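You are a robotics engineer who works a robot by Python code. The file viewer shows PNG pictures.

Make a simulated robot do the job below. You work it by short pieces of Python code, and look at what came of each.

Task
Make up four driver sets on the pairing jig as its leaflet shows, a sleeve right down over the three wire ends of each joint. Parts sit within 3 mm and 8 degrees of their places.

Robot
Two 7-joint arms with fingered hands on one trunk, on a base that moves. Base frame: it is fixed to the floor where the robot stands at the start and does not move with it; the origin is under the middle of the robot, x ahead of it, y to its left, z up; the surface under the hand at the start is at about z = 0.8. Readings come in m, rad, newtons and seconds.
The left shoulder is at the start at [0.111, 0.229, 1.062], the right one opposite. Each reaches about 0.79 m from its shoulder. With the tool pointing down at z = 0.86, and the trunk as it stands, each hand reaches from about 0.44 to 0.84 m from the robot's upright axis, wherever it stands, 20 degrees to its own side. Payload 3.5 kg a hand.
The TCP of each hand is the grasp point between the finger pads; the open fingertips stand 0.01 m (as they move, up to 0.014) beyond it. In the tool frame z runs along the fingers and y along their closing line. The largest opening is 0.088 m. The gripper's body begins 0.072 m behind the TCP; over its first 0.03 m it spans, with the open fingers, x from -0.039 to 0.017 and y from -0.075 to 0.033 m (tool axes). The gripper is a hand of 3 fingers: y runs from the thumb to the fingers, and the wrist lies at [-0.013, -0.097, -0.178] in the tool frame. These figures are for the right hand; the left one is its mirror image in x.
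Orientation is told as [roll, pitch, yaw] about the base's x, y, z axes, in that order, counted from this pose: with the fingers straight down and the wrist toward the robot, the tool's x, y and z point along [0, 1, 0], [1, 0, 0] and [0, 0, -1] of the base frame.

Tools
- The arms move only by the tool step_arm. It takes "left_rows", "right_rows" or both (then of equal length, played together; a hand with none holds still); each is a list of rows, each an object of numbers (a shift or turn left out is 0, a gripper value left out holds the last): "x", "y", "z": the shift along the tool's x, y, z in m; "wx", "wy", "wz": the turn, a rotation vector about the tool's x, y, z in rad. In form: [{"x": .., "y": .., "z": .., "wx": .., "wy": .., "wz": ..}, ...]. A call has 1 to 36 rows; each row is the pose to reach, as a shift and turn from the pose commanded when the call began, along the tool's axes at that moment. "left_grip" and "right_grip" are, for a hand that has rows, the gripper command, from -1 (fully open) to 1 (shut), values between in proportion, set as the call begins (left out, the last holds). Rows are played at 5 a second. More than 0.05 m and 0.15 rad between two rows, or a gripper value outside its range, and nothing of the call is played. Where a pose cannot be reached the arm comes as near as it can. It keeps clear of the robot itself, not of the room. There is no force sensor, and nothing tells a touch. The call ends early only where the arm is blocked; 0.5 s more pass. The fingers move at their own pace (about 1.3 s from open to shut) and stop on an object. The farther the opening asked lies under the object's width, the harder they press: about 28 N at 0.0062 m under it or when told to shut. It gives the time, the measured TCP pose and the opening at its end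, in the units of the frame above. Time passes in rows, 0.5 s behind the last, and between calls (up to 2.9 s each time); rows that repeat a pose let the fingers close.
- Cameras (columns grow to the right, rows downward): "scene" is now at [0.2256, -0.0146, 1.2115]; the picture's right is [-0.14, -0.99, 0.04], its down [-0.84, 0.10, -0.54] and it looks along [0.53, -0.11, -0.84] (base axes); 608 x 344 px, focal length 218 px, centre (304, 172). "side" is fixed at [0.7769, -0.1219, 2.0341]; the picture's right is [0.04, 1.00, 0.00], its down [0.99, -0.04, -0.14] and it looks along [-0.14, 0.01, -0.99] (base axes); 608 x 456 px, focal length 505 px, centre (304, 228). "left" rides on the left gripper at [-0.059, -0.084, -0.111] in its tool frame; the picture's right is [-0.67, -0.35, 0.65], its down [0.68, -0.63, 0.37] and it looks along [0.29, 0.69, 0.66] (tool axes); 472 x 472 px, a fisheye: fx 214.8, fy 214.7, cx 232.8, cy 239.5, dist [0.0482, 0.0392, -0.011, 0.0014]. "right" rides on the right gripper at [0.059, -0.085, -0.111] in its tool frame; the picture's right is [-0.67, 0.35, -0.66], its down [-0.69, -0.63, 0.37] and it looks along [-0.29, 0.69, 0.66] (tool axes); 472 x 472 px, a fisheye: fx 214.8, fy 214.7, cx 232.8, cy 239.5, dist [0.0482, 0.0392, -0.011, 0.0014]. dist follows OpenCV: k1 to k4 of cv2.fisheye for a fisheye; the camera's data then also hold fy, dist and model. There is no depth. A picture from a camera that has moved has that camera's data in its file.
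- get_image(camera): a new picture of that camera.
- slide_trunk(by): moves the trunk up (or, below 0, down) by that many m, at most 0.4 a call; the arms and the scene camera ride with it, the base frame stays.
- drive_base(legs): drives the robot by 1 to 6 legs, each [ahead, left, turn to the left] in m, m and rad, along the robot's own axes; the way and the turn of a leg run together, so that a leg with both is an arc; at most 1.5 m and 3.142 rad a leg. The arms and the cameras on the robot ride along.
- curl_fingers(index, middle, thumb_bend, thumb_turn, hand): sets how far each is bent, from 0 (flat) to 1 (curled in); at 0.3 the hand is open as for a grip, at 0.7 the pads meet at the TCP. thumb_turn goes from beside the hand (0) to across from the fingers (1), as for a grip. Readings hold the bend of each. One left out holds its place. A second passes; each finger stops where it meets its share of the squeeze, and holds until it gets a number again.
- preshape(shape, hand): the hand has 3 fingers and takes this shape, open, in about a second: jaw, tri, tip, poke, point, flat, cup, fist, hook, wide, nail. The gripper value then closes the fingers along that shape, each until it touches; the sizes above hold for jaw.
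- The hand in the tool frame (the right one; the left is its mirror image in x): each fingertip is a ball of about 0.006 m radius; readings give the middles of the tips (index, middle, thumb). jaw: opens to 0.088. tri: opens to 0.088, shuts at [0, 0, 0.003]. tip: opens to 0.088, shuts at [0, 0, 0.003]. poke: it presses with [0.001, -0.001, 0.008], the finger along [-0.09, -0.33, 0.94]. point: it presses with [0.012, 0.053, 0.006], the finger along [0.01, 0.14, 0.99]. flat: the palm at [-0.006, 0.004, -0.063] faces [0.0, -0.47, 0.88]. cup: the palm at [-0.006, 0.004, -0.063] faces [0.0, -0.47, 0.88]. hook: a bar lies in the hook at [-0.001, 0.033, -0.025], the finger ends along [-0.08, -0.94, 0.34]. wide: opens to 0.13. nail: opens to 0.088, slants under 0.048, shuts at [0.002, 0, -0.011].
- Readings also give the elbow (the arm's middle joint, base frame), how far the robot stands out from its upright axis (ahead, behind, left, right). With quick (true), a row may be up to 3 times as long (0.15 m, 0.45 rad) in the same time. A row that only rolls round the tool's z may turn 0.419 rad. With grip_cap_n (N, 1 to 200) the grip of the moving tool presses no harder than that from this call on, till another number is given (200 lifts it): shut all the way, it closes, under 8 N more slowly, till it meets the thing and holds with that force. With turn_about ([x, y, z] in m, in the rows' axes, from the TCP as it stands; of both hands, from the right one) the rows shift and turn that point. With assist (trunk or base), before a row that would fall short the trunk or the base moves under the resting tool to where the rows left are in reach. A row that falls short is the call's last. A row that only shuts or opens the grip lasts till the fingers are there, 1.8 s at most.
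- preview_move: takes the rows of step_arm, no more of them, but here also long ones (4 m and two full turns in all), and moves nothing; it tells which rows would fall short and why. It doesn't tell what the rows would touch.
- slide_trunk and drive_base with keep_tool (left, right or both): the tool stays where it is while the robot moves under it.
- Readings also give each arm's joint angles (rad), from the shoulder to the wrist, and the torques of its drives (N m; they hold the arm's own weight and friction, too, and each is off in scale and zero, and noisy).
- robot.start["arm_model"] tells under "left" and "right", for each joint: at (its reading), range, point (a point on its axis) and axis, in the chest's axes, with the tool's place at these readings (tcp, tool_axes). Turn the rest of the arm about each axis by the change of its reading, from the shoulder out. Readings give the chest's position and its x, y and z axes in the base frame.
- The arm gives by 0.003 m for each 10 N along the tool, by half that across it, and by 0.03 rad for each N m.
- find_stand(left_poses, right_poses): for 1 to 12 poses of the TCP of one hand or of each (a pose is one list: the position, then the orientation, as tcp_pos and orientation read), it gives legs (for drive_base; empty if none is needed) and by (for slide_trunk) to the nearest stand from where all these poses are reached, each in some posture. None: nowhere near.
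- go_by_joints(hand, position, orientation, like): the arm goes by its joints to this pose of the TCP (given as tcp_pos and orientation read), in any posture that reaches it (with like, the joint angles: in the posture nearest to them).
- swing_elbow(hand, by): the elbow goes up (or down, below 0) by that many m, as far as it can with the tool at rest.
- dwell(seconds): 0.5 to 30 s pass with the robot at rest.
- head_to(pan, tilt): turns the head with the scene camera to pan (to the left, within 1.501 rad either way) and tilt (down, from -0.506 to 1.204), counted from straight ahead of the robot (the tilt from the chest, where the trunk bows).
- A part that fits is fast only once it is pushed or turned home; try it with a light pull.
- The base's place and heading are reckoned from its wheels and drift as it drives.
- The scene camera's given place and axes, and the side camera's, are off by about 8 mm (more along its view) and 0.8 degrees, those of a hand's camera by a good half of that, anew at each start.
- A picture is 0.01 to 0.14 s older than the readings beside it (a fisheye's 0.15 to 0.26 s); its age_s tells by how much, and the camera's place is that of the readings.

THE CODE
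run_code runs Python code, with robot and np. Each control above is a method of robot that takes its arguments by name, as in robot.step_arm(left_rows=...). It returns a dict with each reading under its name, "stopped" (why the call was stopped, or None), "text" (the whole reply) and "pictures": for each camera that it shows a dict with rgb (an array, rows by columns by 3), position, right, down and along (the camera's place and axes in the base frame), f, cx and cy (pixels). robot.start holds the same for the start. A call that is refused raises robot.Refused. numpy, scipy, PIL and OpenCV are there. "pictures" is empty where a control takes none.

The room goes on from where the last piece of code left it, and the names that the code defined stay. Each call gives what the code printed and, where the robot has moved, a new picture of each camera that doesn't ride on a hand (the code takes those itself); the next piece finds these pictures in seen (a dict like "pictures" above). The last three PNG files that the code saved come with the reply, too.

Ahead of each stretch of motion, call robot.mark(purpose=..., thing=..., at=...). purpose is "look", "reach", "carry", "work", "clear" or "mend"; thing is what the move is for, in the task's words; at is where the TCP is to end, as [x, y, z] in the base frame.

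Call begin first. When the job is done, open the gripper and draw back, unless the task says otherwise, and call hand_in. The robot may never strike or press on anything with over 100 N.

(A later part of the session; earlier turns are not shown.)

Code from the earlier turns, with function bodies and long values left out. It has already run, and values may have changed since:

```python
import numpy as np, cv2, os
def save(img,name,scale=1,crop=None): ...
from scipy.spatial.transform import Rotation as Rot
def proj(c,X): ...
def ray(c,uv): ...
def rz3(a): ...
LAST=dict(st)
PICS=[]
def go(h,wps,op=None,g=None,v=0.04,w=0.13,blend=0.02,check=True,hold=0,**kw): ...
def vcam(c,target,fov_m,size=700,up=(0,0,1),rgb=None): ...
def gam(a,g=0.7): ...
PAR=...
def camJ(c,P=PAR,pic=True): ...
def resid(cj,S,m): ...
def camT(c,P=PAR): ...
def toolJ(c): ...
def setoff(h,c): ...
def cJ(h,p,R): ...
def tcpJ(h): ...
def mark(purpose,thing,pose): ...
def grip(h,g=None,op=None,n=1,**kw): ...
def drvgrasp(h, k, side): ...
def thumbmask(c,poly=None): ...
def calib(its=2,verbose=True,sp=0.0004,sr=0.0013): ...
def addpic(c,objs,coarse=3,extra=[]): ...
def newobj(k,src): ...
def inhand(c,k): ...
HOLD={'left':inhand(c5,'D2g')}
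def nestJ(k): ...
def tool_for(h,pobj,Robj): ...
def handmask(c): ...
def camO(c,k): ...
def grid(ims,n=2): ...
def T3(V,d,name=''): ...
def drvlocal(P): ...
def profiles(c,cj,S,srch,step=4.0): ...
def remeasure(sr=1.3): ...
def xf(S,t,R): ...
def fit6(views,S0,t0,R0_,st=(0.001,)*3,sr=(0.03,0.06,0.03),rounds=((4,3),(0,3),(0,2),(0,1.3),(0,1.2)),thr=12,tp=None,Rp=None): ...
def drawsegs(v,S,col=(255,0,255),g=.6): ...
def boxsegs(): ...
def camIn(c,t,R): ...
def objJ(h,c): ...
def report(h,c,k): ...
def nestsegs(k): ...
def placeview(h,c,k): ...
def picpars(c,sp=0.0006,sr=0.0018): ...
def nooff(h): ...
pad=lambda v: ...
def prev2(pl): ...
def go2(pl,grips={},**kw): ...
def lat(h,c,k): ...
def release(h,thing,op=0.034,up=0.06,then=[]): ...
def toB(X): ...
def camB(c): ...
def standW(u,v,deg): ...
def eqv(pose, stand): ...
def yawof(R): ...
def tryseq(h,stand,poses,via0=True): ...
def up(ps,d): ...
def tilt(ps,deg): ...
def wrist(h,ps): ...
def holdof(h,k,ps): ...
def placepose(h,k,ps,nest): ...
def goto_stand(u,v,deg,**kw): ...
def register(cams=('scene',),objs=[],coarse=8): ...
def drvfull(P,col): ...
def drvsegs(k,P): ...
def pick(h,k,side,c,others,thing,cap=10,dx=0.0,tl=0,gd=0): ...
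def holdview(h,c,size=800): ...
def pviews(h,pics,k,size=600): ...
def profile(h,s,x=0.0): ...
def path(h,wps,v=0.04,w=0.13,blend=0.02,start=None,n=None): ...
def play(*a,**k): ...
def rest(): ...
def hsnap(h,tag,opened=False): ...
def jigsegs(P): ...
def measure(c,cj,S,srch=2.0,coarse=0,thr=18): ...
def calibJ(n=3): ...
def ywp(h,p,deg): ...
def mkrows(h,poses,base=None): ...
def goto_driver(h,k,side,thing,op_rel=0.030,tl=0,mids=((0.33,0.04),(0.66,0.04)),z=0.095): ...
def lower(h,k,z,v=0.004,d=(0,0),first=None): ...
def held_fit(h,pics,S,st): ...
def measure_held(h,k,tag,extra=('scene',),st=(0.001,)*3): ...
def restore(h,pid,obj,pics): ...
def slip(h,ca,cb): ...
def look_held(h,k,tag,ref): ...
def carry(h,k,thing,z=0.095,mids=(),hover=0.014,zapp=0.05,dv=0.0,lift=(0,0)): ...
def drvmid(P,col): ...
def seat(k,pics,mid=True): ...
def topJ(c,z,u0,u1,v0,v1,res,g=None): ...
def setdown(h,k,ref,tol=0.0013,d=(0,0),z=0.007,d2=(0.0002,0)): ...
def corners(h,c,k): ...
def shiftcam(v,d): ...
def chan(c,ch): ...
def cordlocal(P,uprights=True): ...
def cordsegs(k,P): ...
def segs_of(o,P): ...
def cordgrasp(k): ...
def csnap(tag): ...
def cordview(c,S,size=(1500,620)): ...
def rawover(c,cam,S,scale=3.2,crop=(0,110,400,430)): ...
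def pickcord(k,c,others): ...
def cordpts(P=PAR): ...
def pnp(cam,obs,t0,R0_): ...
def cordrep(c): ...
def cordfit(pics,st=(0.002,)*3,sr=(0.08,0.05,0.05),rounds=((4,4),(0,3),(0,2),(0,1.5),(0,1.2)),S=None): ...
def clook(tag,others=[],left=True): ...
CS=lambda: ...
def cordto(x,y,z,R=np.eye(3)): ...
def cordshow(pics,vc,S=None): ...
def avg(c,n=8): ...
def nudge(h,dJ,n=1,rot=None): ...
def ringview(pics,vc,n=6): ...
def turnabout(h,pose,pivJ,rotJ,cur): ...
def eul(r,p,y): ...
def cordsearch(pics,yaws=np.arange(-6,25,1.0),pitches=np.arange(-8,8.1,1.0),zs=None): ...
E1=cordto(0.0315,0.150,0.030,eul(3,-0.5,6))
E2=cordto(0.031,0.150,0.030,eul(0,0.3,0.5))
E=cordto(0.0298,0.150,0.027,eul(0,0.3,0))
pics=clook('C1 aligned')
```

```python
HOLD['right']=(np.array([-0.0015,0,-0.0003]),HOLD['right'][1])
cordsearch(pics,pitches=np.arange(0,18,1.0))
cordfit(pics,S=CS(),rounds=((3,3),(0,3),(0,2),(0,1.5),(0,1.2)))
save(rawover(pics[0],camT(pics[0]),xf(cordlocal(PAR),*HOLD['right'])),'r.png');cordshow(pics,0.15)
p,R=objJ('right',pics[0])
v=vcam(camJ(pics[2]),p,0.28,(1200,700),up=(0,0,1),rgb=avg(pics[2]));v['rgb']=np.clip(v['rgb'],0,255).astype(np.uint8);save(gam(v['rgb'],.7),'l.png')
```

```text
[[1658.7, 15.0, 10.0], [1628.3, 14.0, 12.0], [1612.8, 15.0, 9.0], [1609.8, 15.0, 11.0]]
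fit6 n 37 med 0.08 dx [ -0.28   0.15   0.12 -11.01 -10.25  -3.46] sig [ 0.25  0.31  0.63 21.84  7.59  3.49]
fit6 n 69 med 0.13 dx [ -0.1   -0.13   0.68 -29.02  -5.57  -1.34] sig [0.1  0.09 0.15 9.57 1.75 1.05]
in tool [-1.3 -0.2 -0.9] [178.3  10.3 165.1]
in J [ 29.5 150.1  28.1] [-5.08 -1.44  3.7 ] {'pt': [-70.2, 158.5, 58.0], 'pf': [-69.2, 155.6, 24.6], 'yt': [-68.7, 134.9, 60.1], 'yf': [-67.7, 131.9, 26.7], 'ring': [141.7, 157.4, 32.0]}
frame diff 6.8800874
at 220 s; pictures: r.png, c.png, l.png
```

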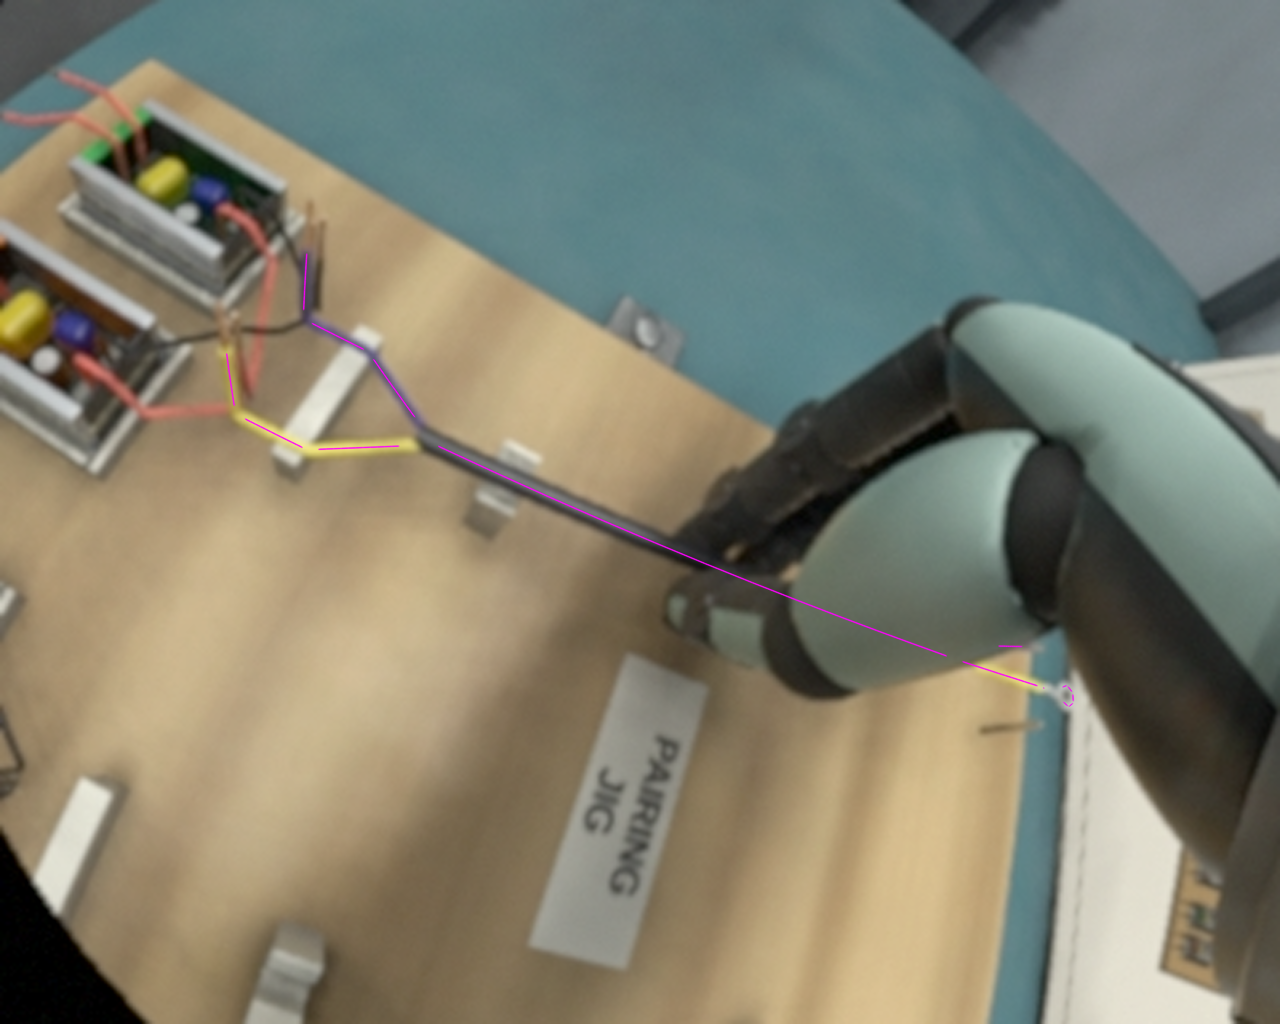

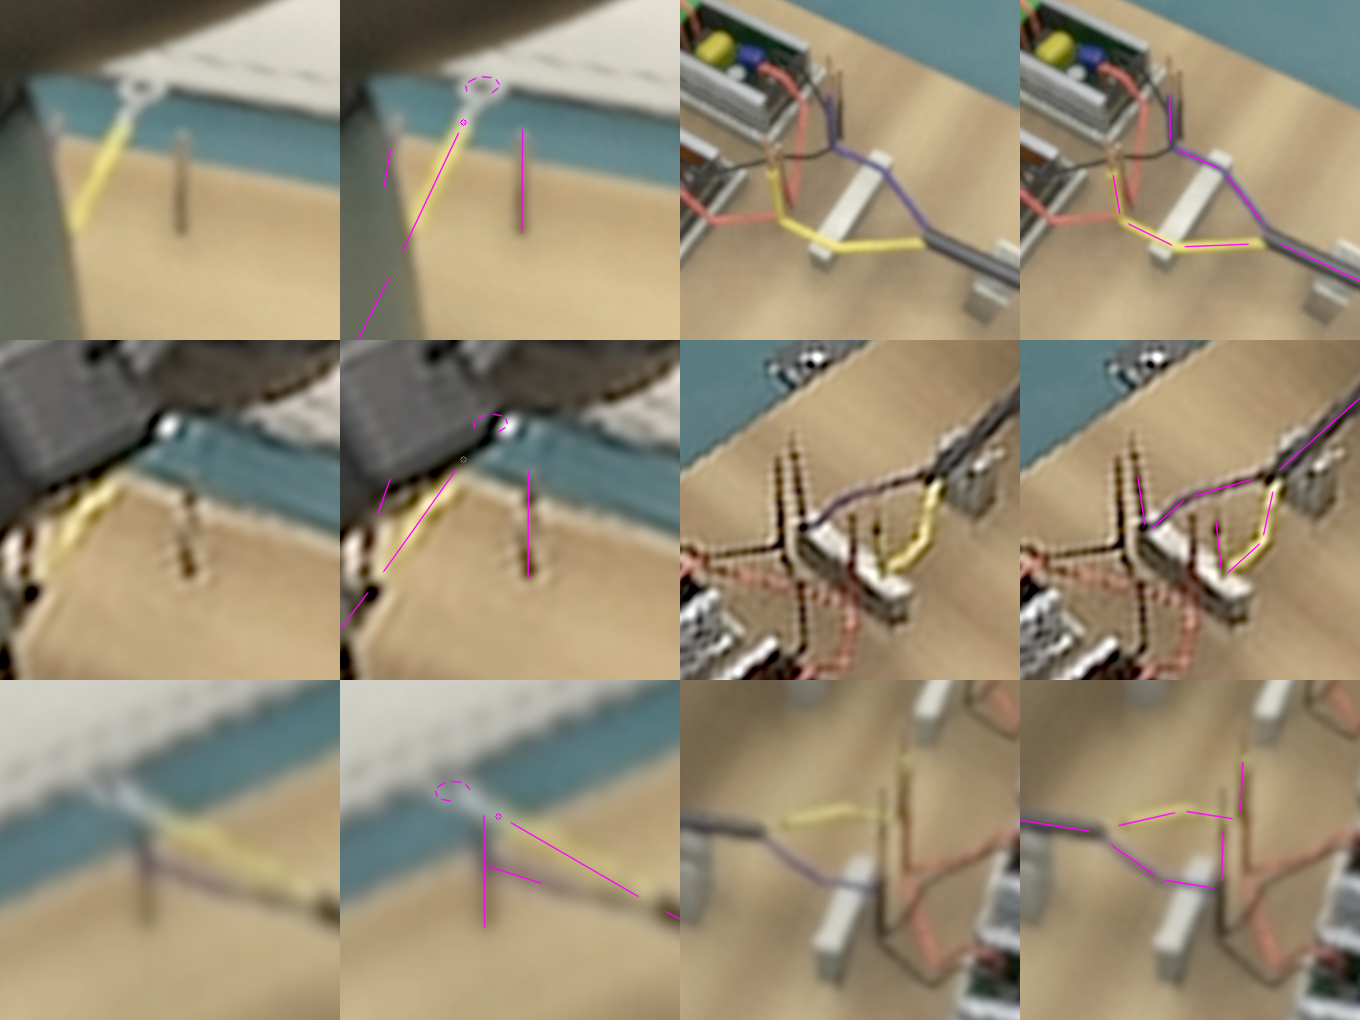

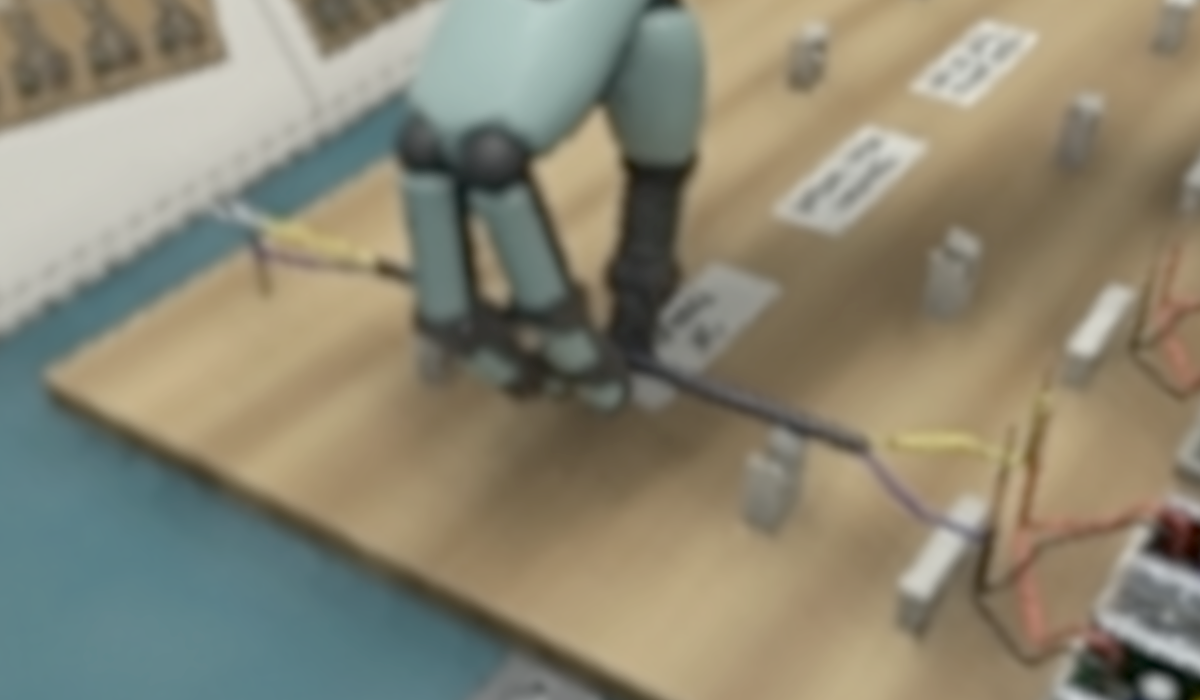

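```python
E1=cordto(0.0308,0.150,0.0285,eul(-2,-0.3,0.6));E=cordto(0.030,0.150,0.0265,eul(-1,0.0,0))
go('right',[E1,E],v=0.003,w=0.035,blend=0.001)
def cl(tag,vc,left=True,show=True):
    pics=clook(tag,left=left);print(LAST['right_fingertips'],LAST['right_opening'],toolJ(pics[0])[0])
    e=Rot.from_matrix(HOLD['right'][1]).as_euler('xyz',degrees=True);y0=(180-e[2]+180)%360-180
    cordsearch(pics,np.round(y0)+np.arange(-5,5.1),np.round(e[1])+np.arange(-5,5.1))
    cordfit(pics,S=CS(),rounds=((3,3),(0,3),(0,2),(0,1.5),(0,1.2)))
    if show:
        if left: ringview(pics,vc)
        save(rawover(pics[0],camT(pics[0]),xf(cordlocal(PAR),*HOLD['right'])),'r.png')
    return pics
pics=cl('C1 aligned 2',0.15)
```

```text
right t 221.3 tcp [ 0.5921 -0.0242  0.835 ] ori [0.172 0.038 1.532] err mm [ 1.  -2.1  0.5] rot mrad [ 1. -5.  1.] open 0.0007
174 C1 aligned 2 {'jig': (121, 0.09)} [-0.63  0.09  0.64  0.35 -0.73  1.47]
175 C1 aligned 2 {'jig': (152, 0.07)} [-0.12  0.03  0.27 -0.16  0.28  0.17]
176 C1 aligned 2 {'jig': (163, 0.09)} [ 0.02 -1.16 -0.03  0.52  1.39  1.24]
offset mm [-0.8  1.8 -1.8] mrad [-3.1  4.5 -2.4]
[[0.004, 0.005, 0.0052], [-0.009, 0.0074, 0.0026], [0.0002, -0.0082, 0.0023]] 0.0007 [0.0285 0.1505 0.0261]
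[[1734.0, 15.0, 9.0], [1714.9, 15.0, 10.0], [1702.6, 14.0, 10.0], [1659.8, 14.0, 12.0]]
fit6 n 40 med 0.09 dx [ -0.24  -0.07  -0.41  10.04 -22.93 -10.69] sig [ 0.2   0.28  0.57 19.22  6.67  3.  ]
fit6 n 69 med 0.13 dx [ -0.21  -0.19  -0.19   3.03 -21.82 -10.43] sig [0.1  0.09 0.16 9.65 1.78 1.06]
in tool [-1.2 -0.4 -0.7] [-179.7   10.2  165.6]
in J [ 29.7 149.8  26.6] [ 0.7  -0.18 -0.42] {'pt': [-68.5, 162.0, 59.9], 'pf': [-68.4, 162.4, 26.4], 'yt': [-68.7, 138.2, 59.6], 'yf': [-68.6, 138.7, 26.1], 'ring': [142.1, 149.0, 28.0]}
frame diff 2.9153724
frame diff 5.475541
at 222 s; pictures: scene, side, d.png, r.png
```

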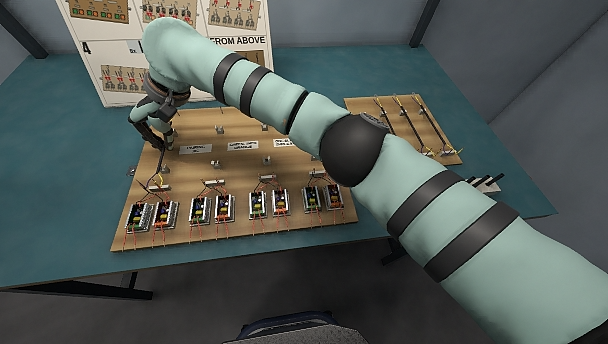

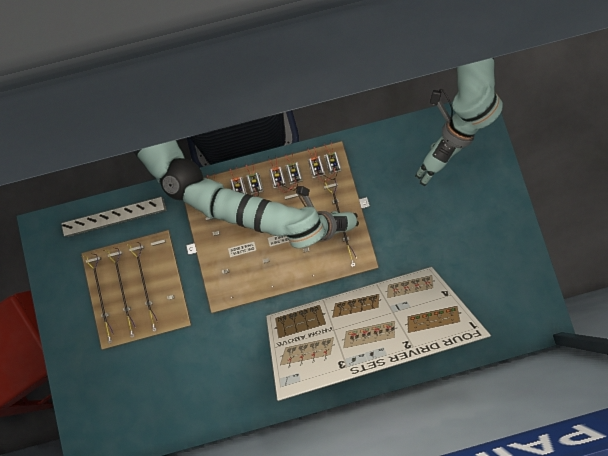

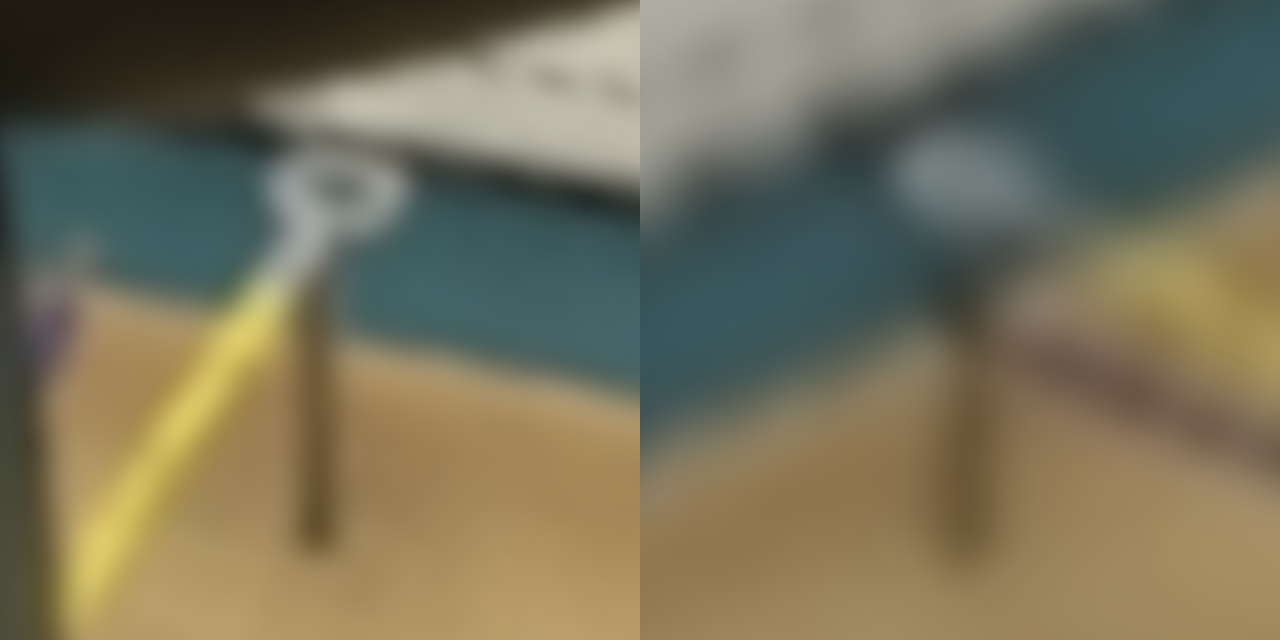

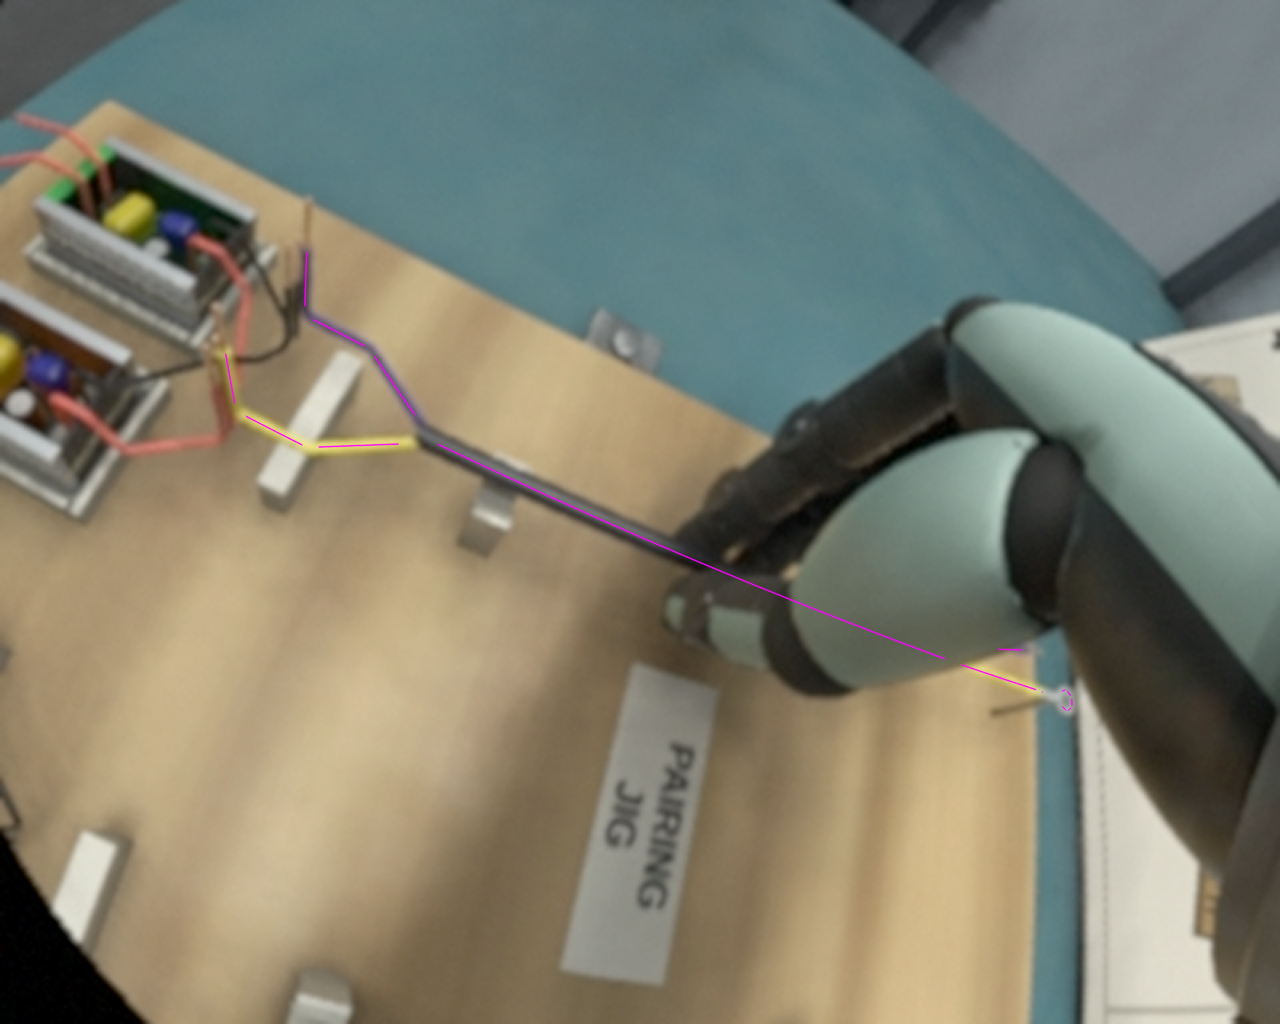

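```python
SJ=segs_of('jig',PAR);print([(np.round(a*1000,1).tolist(),np.round(b*1000,1).tolist(),k,ch) for a,b,k,ch in SJ[64:72]])
pl=PICS if isinstance(PICS,list) else list(PICS.values())
rows=[]
for c in pl:
    if c['cam'] not in('left','right') or c['id']<20: continue
    if c['cam']=='left' and c['id']>125: continue
    cj=camJ(c)
    for k,vc in enumerate((.15,.05,-.05,-.15)):
        X=np.array([0.142,vc,0.008]);d=X-cj['position'];D=np.linalg.norm(d)
        if D>0.3 or d@cj['along']<0.05: continue
        S=[(np.array([0.142,vc,0.002]),np.array([0.142,vc,0.009]),'k',0)]
        m=measure(c,cj,S,2.0,0,15)
        if m is None or len(m['i'])<1: continue
        r0=resid(cj,S,m).mean()
        J=[(resid(cj,[(a+e*1e-3,b+e*1e-3,kk,ch) for a,b,kk,ch in S],m).mean()-r0) for e in np.eye(3)[:2]]
        rows.append((c['id'],k,r0,J[0],J[1]))
rows=np.array(rows);print(len(rows))
A=np.zeros((len(rows),5));A[:,0]=rows[:,3];A[np.arange(len(rows)),1+rows[:,1].astype(int)]=rows[:,4]
w=np.ones(len(rows))
for it in range(6):
    x=np.linalg.lstsq(A*w[:,None],-rows[:,2]*w,rcond=None)[0];r=A@x+rows[:,2];w=1/np.sqrt(1+(r/0.2)**2)
print('pin du, dv1..4 mm',x,'med',np.median(np.abs(r)),np.sqrt(np.diag(np.linalg.inv(A.T@A)))*0.2)
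for c in pl:
    if c['cam']=='right' and 105<=c['id']<=121: print(c['id'],c['tag'],np.round(camJ(c)['position'],3))
```

```text
[([-61.2, -167.0, 13.0], [-57.6, -167.0, 13.0], 'e', 2), ([-56.4, -165.8, 13.0], [-56.4, -134.2, 13.0], 'e', 2), ([-57.6, -133.0, 13.0], [-61.2, -133.0, 13.0], 'e', 2), ([-62.4, -134.2, 13.0], [-62.4, -165.8, 13.0], 'e', 2), ([142.0, 150.0, 3.0], [142.0, 150.0, 16.0], 'k', 0), ([142.0, 50.0, 3.0], [142.0, 50.0, 16.0], 'k', 0), ([142.0, -50.0, 3.0], [142.0, -50.0, 16.0], 'k', 0), ([142.0, -150.0, 3.0], [142.0, -150.0, 16.0], 'k', 0)]
37
Traceback (most recent call last):
  File "code111", line 22, in <module>
    print('pin du, dv1..4 mm',x,'med',np.median(np.abs(r)),np.sqrt(np.diag(np.linalg.inv(A.T@A)))*0.2)
                                                                           ~~~~~~~~~~~~~^^^^^^^
numpy.linalg.LinAlgError: Singular matrix
at 222 s; pictures: none, as the robot has not moved
```

```python
print(np.round(rows,2))
A=rows[:,3:5];w=np.ones(len(rows))
for it in range(6):
    x=np.linalg.lstsq(A*w[:,None],-rows[:,2]*w,rcond=None)[0];r=A@x+rows[:,2];w=1/np.sqrt(1+(r/0.2)**2)
print('pin du, dv mm',x,'med',np.median(np.abs(r)),np.sqrt(np.diag(np.linalg.inv(A.T@A)))*0.2)
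for c in pl:
    if c['cam']=='right' and 105<=c['id']<=121: print(c['id'],c['tag'],np.round(camJ(c)['position'],3))
```

```text
[[ 50.     0.     0.05  -0.67   0.69]
 [ 80.     0.    -0.03   0.72   0.81]
 [ 80.     1.     0.05   0.84   0.51]
 [ 82.     0.    -0.01   0.84   0.94]
 [118.     3.     0.36  -0.64   0.42]
 [123.     0.    -0.03  -0.25   0.89]
 [123.     1.     0.33   0.28   1.01]
 [126.     0.     0.08  -0.26   0.94]
 [126.     1.     0.14   0.29   1.08]
 [129.     0.    -0.15  -0.27   0.98]
 [129.     1.     0.1    0.31   1.12]
 [132.     0.    -0.18  -0.27   0.97]
 [132.     1.     0.21   0.3    1.12]
 [135.     0.    -0.13  -0.28   0.98]
 [135.     1.     0.18   0.31   1.14]
 [138.     0.    -0.07  -0.28   1.  ]
 [138.     1.     0.33   0.33   1.15]
 [141.     0.    -0.04  -0.28   1.  ]
 [141.     1.     0.34   0.33   1.15]
 [144.     0.    -0.15  -0.28   0.99]
 [144.     1.     0.23   0.33   1.15]
 [147.     0.    -0.19  -0.3    0.99]
 [147.     1.     0.32   0.32   1.15]
 [150.     0.     0.12  -0.29   0.98]
 [150.     1.     0.05   0.31   1.14]
 [153.     0.    -0.27  -0.4    0.94]
 [153.     1.     0.42   0.18   1.26]
 [156.     0.    -0.02  -0.4    0.94]
 [156.     1.     0.68   0.18   1.26]
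 [159.     0.     0.    -0.42   0.93]
 [162.     0.     0.05  -0.43   0.95]
 [165.     0.     0.11  -0.44   0.94]
 [168.     0.     0.07  -0.45   0.94]
 [171.     0.    -0.23  -0.31   0.96]
 [171.     1.     0.5    0.3    1.14]
 [174.     0.    -0.15  -0.34   0.95]
 [174.     1.     0.38   0.28   1.16]]
pin du, dv mm [-0.2282 -0.0939] med 0.1481585032328644 [0.0813 0.0327]
109 C1 hover [-0.004 -0.372  0.16 ]
112 C1 gripped [-0.002 -0.371  0.119]
115 C1 lift [-0.003 -0.371  0.123]
118 ctx [-0.002 -0.371  0.123]
121 C1 lifted [-0.011 -0.344  0.175]
at 222 s; pictures: none, as the robot has not moved
```

```python
from scipy.optimize import least_squares
from scipy.ndimage import gaussian_filter
def ringrender(cj,p,R,x,z,ri,ro,box,sg,th=0.0008,y=0):
    x0,y0,x1,y1=box;ss=6
    gx,gy=np.meshgrid((np.arange((x1-x0)*ss)+.5)/ss+x0,(np.arange((y1-y0)*ss)+.5)/ss+y0)
    key=(id(cj),box)
    if key not in RC: RC[key]=ray(cj,np.stack([gx,gy],-1).reshape(-1,2)).reshape(gx.shape+(3,))
    d=RC[key]@R;o=R.T@(cj['position']-p);cov=0
    for zz in (z-th/2,z,z+th/2):
        t=(zz-o[2])/d[...,2];X=o[0]+t*d[...,0]-x;Y=o[1]+t*d[...,1]-y;r=np.hypot(X,Y)
        sm=lambda a:np.clip(a/0.0003+.5,0,1)
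        c=np.maximum(sm(r-ri)*sm(ro-r),sm(0.001-np.abs(Y))*sm(-ri-0.0003-X)*sm(X+0.0105));cov=np.maximum(cov,c)
    im=gaussian_filter(cov,sg*ss).reshape(y1-y0,ss,x1-x0,ss).mean((1,3));return im
RC={}
def ringfit(c,p,R,rgb=None,free=True,ri=0.002,ro=0.004):
    cj=camJ(c);uv=proj(cj,p+R@np.array([0.1125,0,0.001])).astype(int);box=(uv[0]-7,uv[1]-7,uv[0]+8,uv[1]+8);RC.clear()
    I=(c['rgb'] if rgb is None else rgb)[box[1]:box[3],box[0]:box[2],2].astype(float)
    gx,gy=np.meshgrid(np.arange(15)-7,np.arange(15)-7)
    def f(q,ret=False):
        m=ringrender(cj,p,R,0.1125+q[0]*1e-3,0.001,q[2]*1e-3 if free else ri,q[3]*1e-3 if free else ro,box,abs(q[4]),y=q[1]*1e-3)
        A=np.stack([m,np.ones_like(m),gx,gy],-1).reshape(-1,4);co=np.linalg.lstsq(A,I.ravel(),rcond=None)[0]
        if ret: return (A@co).reshape(15,15),co
        return A@co-I.ravel()
    s=least_squares(f,[0,0,2,4,0.7],diff_step=None,x_scale=1,loss='soft_l1',f_scale=6,jac='3-point')
    m,co=f(s.x,True);dd=p+R@np.array([0.1125,0,0])-cj['position'];dd=R.T@dd
    print(c['id'],'dx,dy,ri,ro,sg',np.round(s.x,2),'amp',round(co[0]),'rms',round(float(np.std(m-I)),1),'view dx/dz, dy/dz',np.round(dd[:2]/-dd[2],2),'D',round(np.linalg.norm(dd),3))
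    return np.hstack([I,m])
ims=[]
PI={c['id']:c for c in pl}
for i in (109,112,115,118,121):
    for k in ('C2','C3'):
        p=np.array([PAR[k+'_0'],PAR[k+'_1'],PAR['cz']]);R=rz3(PAR[k+'_2']);uv=proj(camJ(PI[i]),p+R@np.array([0.1125,0,0]))
        if uv.min()<10 or uv.max()>460: continue
        print(k,end=' ');ims.append(ringfit(PI[i],p,R))
ims.append(ringfit(pics[0],*objJ('right',pics[0]),rgb=avg(pics[0])))
im=np.vstack(ims);save(cv2.resize(np.repeat(np.clip((im-50)*1.8,0,255).astype(np.uint8)[...,None],3,2),None,fx=10,fy=10,interpolation=cv2.INTER_NEAREST),'c.png')
```

```text
C2 109 dx,dy,ri,ro,sg [-0.02  0.46  1.81  4.18  0.54] amp 24 rms 5.1 view dx/dz, dy/dz [1.12 0.16] D 0.23
C2 112 dx,dy,ri,ro,sg [-0.2   0.18  2.13  4.09  0.48] amp 31 rms 5.6 view dx/dz, dy/dz [1.53 0.21] D 0.203
C2 115 dx,dy,ri,ro,sg [0.49 0.27 2.17 4.17 0.42] amp 28 rms 5.4 view dx/dz, dy/dz [1.49 0.2 ] D 0.206
C2 118 dx,dy,ri,ro,sg [0.96 0.1  2.17 4.14 0.43] amp 28 rms 5.3 view dx/dz, dy/dz [1.48 0.2 ] D 0.205
C2 121 dx,dy,ri,ro,sg [ 0.42 -0.14  1.99  4.32  0.71] amp 33 rms 5.1 view dx/dz, dy/dz [ 1.07 -0.02] D 0.244
C3 121 dx,dy,ri,ro,sg [ 0.94 -0.47  2.19  4.21  0.68] amp 29 rms 4.5 view dx/dz, dy/dz [ 1.06 -0.35] D 0.251
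frame diff 6.525973
174 dx,dy,ri,ro,sg [-0.64  0.14  2.66  3.22  0.98] amp 96 rms 25.5 view dx/dz, dy/dz [1.41 0.49] D 0.214
at 222 s; pictures: c.png
```

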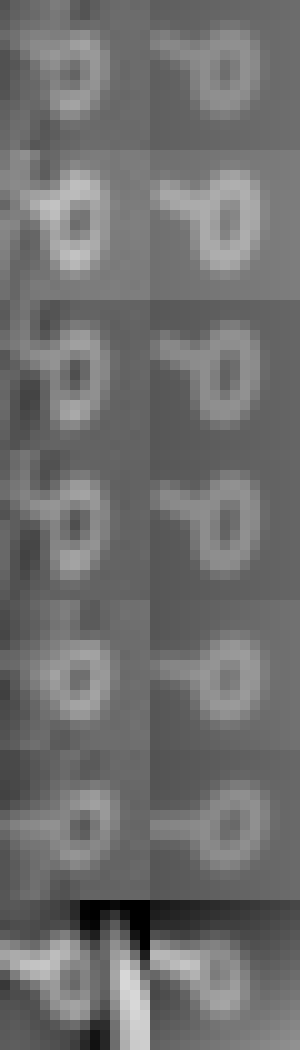

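```python
PAR['Crx']=0.1128;U0=0.029
E=cordto(U0,0.150,0.0248,eul(0.3,0.0,0))
go('right',[E],v=0.002,w=0.02)
pics=cl('C1 near pin',0.15)
```

```text
right t 223.0 tcp [ 0.5911 -0.0239  0.8345] ori [0.178 0.047 1.54 ] err mm [ 0.7 -1.9  1.8] rot mrad [0. 0. 1.] open 0.0007
177 C1 near pin {'jig': (120, 0.09)} [-0.11 -0.03 -0.92  0.75  0.29  0.19]
178 C1 near pin {'jig': (150, 0.06)} [-0.14  0.04  0.22 -0.11  0.21  0.33]
179 C1 near pin {'jig': (161, 0.11)} [ 0.12 -1.05  0.    0.43  1.43  0.81]
offset mm [-0.8  1.8 -1.4] mrad [-1.9 -1.4 -1.7]
[[0.004, 0.005, 0.0052], [-0.009, 0.0074, 0.0026], [0.0002, -0.0082, 0.0023]] 0.0007 [0.0278 0.1506 0.0239]
[[1749.5, 15.0, 10.0], [1731.9, 14.0, 10.0], [1723.3, 15.0, 9.0], [1678.6, 14.0, 11.0]]
fit6 n 39 med 0.07 dx [ 0.04  0.07 -0.01  4.73 -6.85 -6.74] sig [ 0.21  0.28  0.56 18.82  6.36  3.02]
fit6 n 66 med 0.12 dx [ 0.02  0.03  0.04  1.37 -7.24 -7.1 ] sig [0.1  0.1  0.15 9.65 1.7  1.07]
in tool [-1.2 -0.4 -0.8] [-179.8   10.4  165.4]
in J [ 29.  150.   24.4] [0.22 0.18 0.15] {'pt': [-69.1, 161.5, 58.3], 'pf': [-69.2, 161.6, 24.8], 'yt': [-69.0, 137.7, 58.2], 'yf': [-69.1, 137.8, 24.7], 'ring': [141.8, 150.3, 25.1]}
frame diff 8.993343
frame diff 7.894265
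at 224 s; pictures: scene, side, d.png, r.png
```

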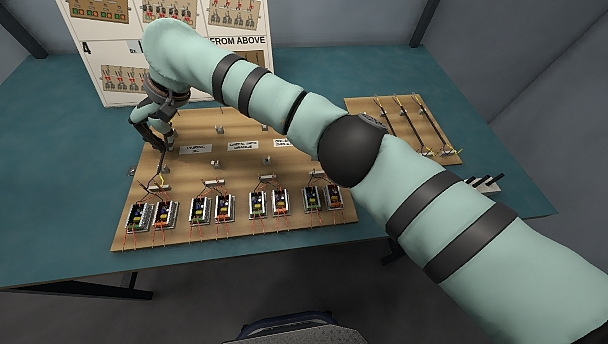

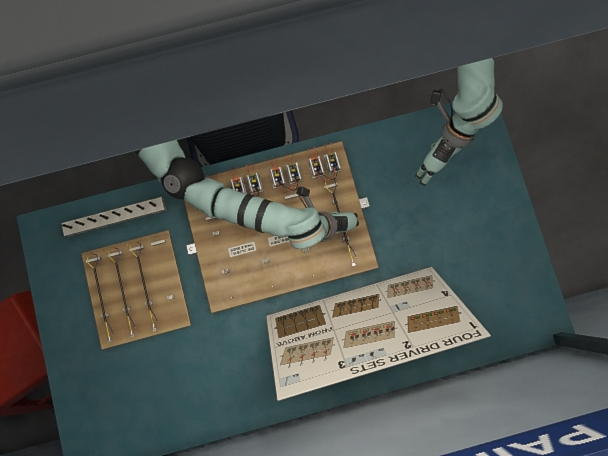

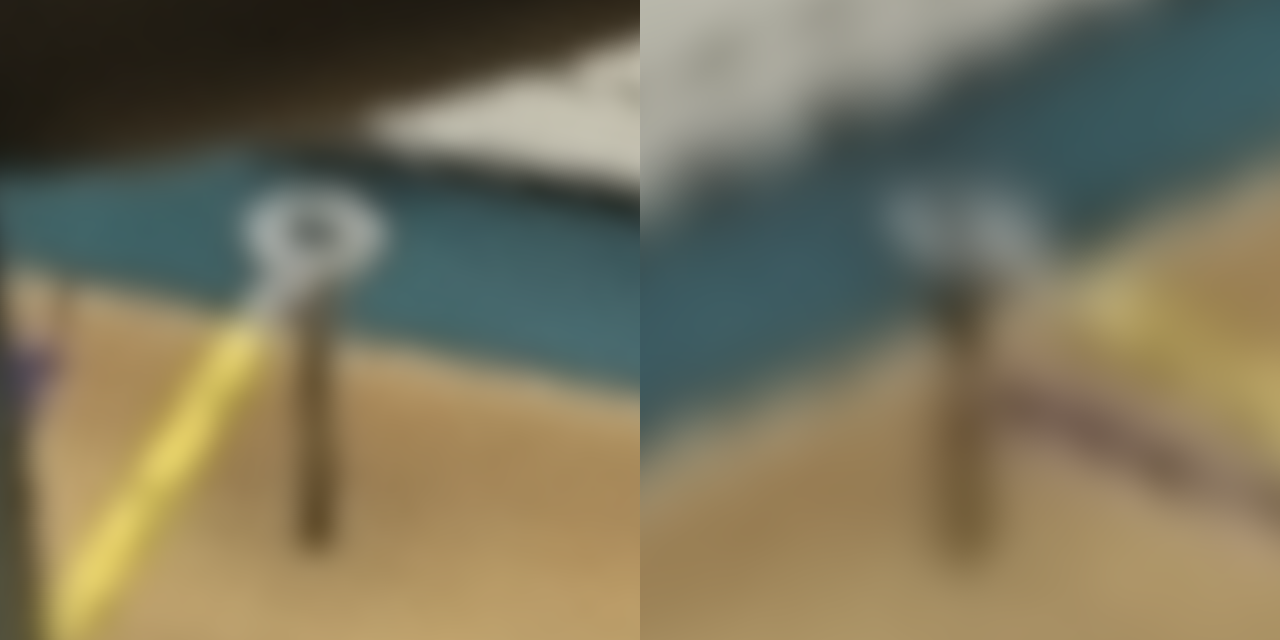

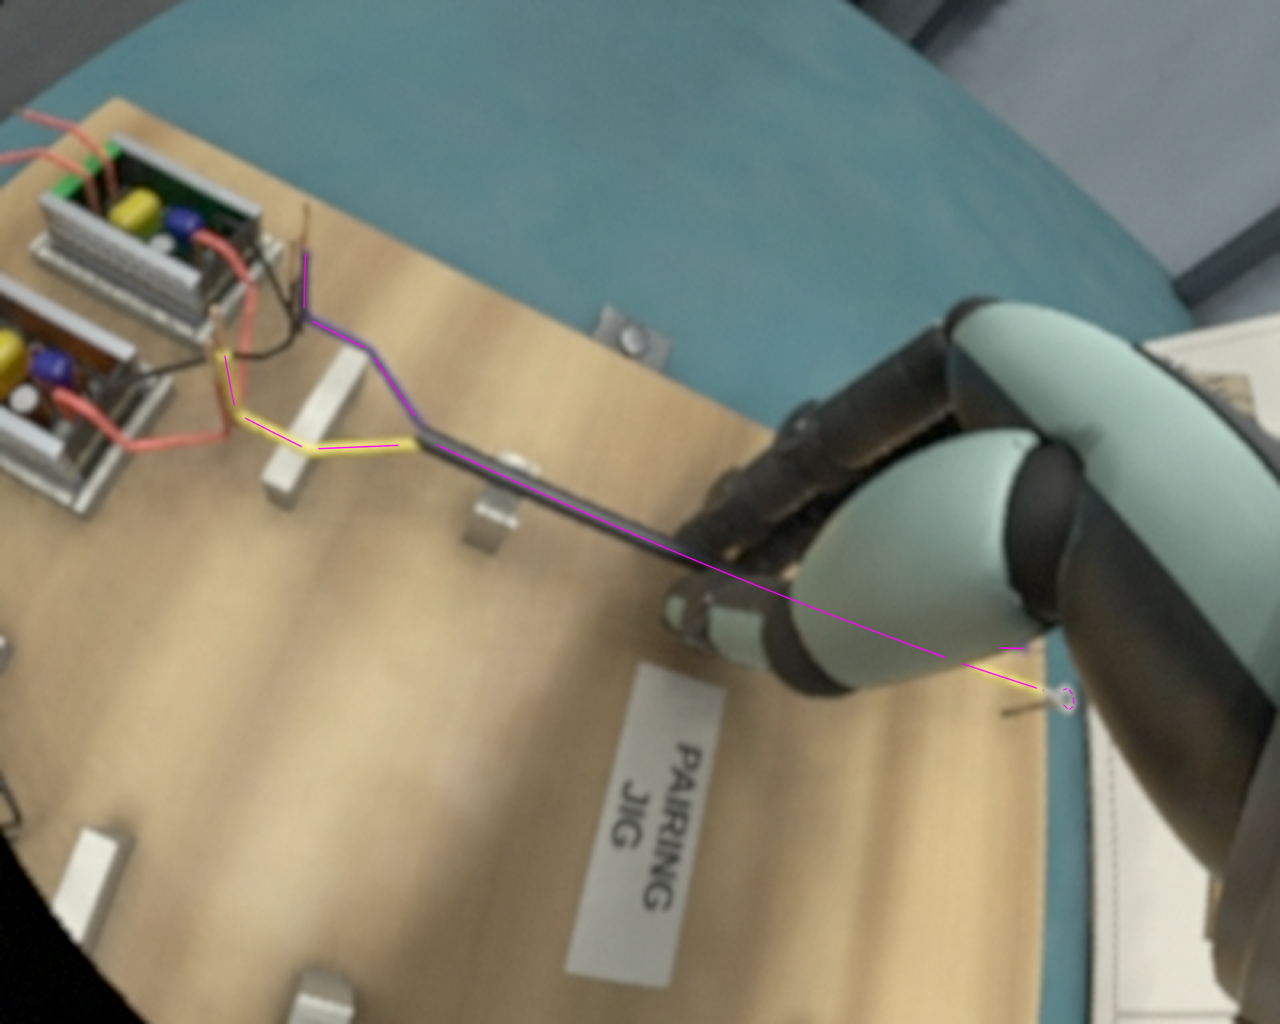

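```python
play({'right':[nudge('right',[0,-0.00005,-0.0013]),nudge('right',[0,-0.0001,-0.0027]),nudge('right',[0,-0.0001,-0.004])]})
pics=cl('C1 down 4',0.15)
```

```text
right t 224.4 tcp [ 0.5915 -0.0241  0.8281] ori [0.178 0.047 1.54 ] err mm [ 1.1 -2.  -0.6] rot mrad [0. 0. 1.] open 0.0007
180 C1 down 4 {'jig': (110, 0.07)} [-0.3  -0.15  0.11  0.05 -0.13 -0.28]
181 C1 down 4 {'jig': (147, 0.07)} [-0.04 -0.04  0.23  0.04  0.46  0.39]
182 C1 down 4 {'jig': (160, 0.1)} [ 0.15 -1.13 -0.07  0.37  1.48  0.83]
offset mm [-0.3  2.1 -0.8] mrad [-1.6 -1.5 -1.8]
[[0.004, 0.005, 0.0052], [-0.009, 0.0074, 0.0026], [0.0002, -0.0082, 0.0023]] 0.0007 [0.0273 0.1504 0.0193]
[[1683.3, 15.0, 9.0], [1674.3, 15.0, 10.0], [1623.6, 14.0, 10.0], [1599.2, 16.0, 8.0]]
fit6 n 38 med 0.09 dx [ -0.05   0.08  -0.14  13.94 -25.88  -5.92] sig [ 0.2   0.28  0.57 19.36  6.72  2.94]
fit6 n 65 med 0.13 dx [ -0.02  -0.04   0.13   7.01 -25.9   -5.94] sig [0.1  0.1  0.16 9.84 1.87 1.07]
in tool [-1.2 -0.4 -0.9] [-179.5   10.5  165.4]
in J [ 28.5 149.7  20. ] [0.52 0.12 0.22] {'pt': [-69.7, 160.9, 53.8], 'pf': [-69.8, 161.2, 20.3], 'yt': [-69.6, 137.1, 53.6], 'yf': [-69.7, 137.4, 20.1], 'ring': [141.3, 150.1, 20.8]}
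frame diff 4.233845
frame diff 9.3337
at 225 s; pictures: scene, side, d.png, r.png
```

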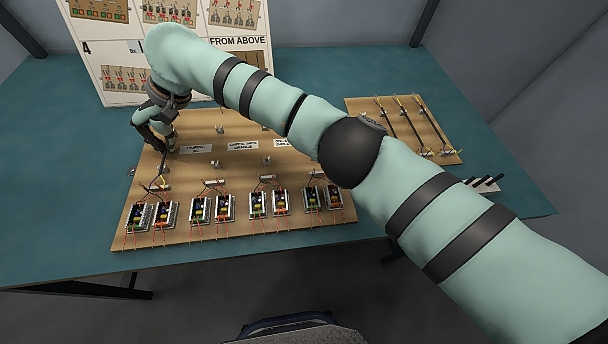

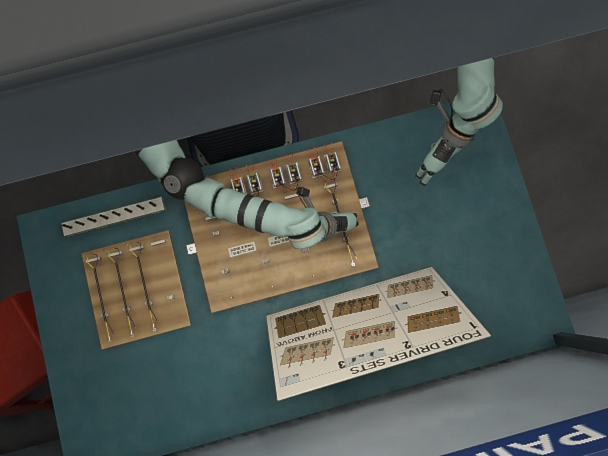

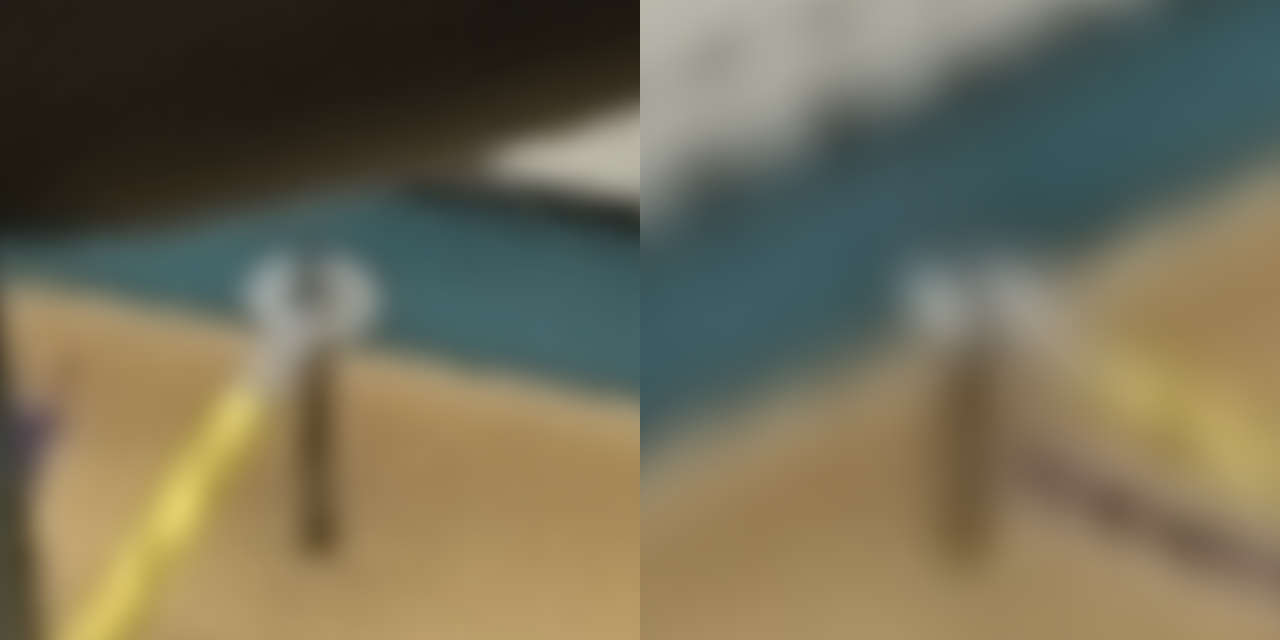

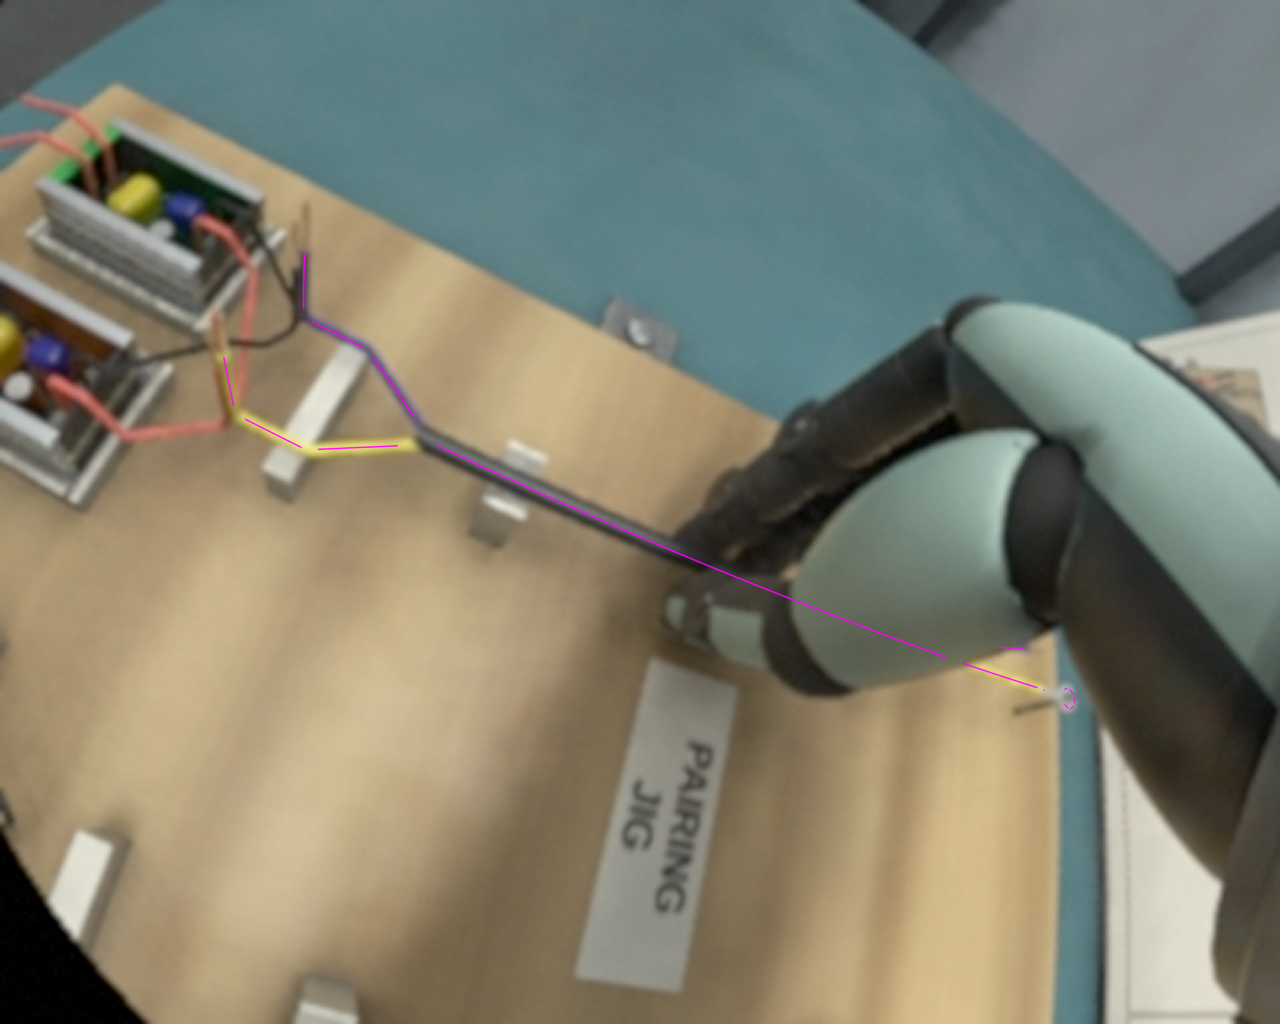

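```python
E=cordto(0.0290,0.150,0.014,eul(0.3,0.05,0.05));mark('carry','cord',E)
go('right',[E],v=0.0025,w=0.02)
pics=cl('C1 seated',0.15);cordshow(pics,0.15)
```

```text
right t 226.1 tcp [ 0.5916 -0.0227  0.8234] ori [0.173 0.047 1.538] err mm [ 0.7 -1.   0.7] rot mrad [ 3. -3.  3.] open 0.0007
183 C1 seated {'jig': (108, 0.07)} [-1.03 -0.52 -0.31  0.52  0.12 -0.26]
184 C1 seated {'jig': (143, 0.09)} [-0.01  0.05  0.21 -0.13  0.53  0.19]
185 C1 seated {'jig': (161, 0.1)} [ 0.22 -1.14 -0.09  0.41  1.56  0.85]
offset mm [ 0.4  1.2 -0.8] mrad [-4.9  3.4 -4.6]
[[0.0047, 0.0044, 0.0041], [-0.009, 0.0062, 0.0035], [0.0002, -0.0082, 0.0023]] 0.0007 [0.0273 0.1517 0.0133]
[[1652.1, 14.0, 10.0], [1646.1, 15.0, 9.0], [1636.9, 15.0, 10.0], [1634.5, 16.0, 6.0]]
fit6 n 38 med 0.08 dx [-0.   -0.19 -0.12 40.26 -3.75  6.03] sig [ 0.2   0.27  0.55 18.73  6.71  3.13]
fit6 n 65 med 0.11 dx [ 0.13 -0.53  0.6  20.14 -0.24  7.66] sig [0.1  0.1  0.19 9.91 2.11 1.16]
in tool [-1.3 -0.9 -1.5] [-178.9   10.   165.6]
in J [ 28.6 150.5  14.6] [1.   0.2  0.01] {'pt': [-69.4, 161.8, 48.6], 'pf': [-69.6, 162.4, 15.1], 'yt': [-69.4, 138.0, 48.2], 'yf': [-69.6, 138.6, 14.7], 'ring': [141.4, 150.5, 15.2]}
frame diff 7.0619464
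frame diff 9.839179
at 227 s; pictures: scene, side, d.png, r.png, c.png
```

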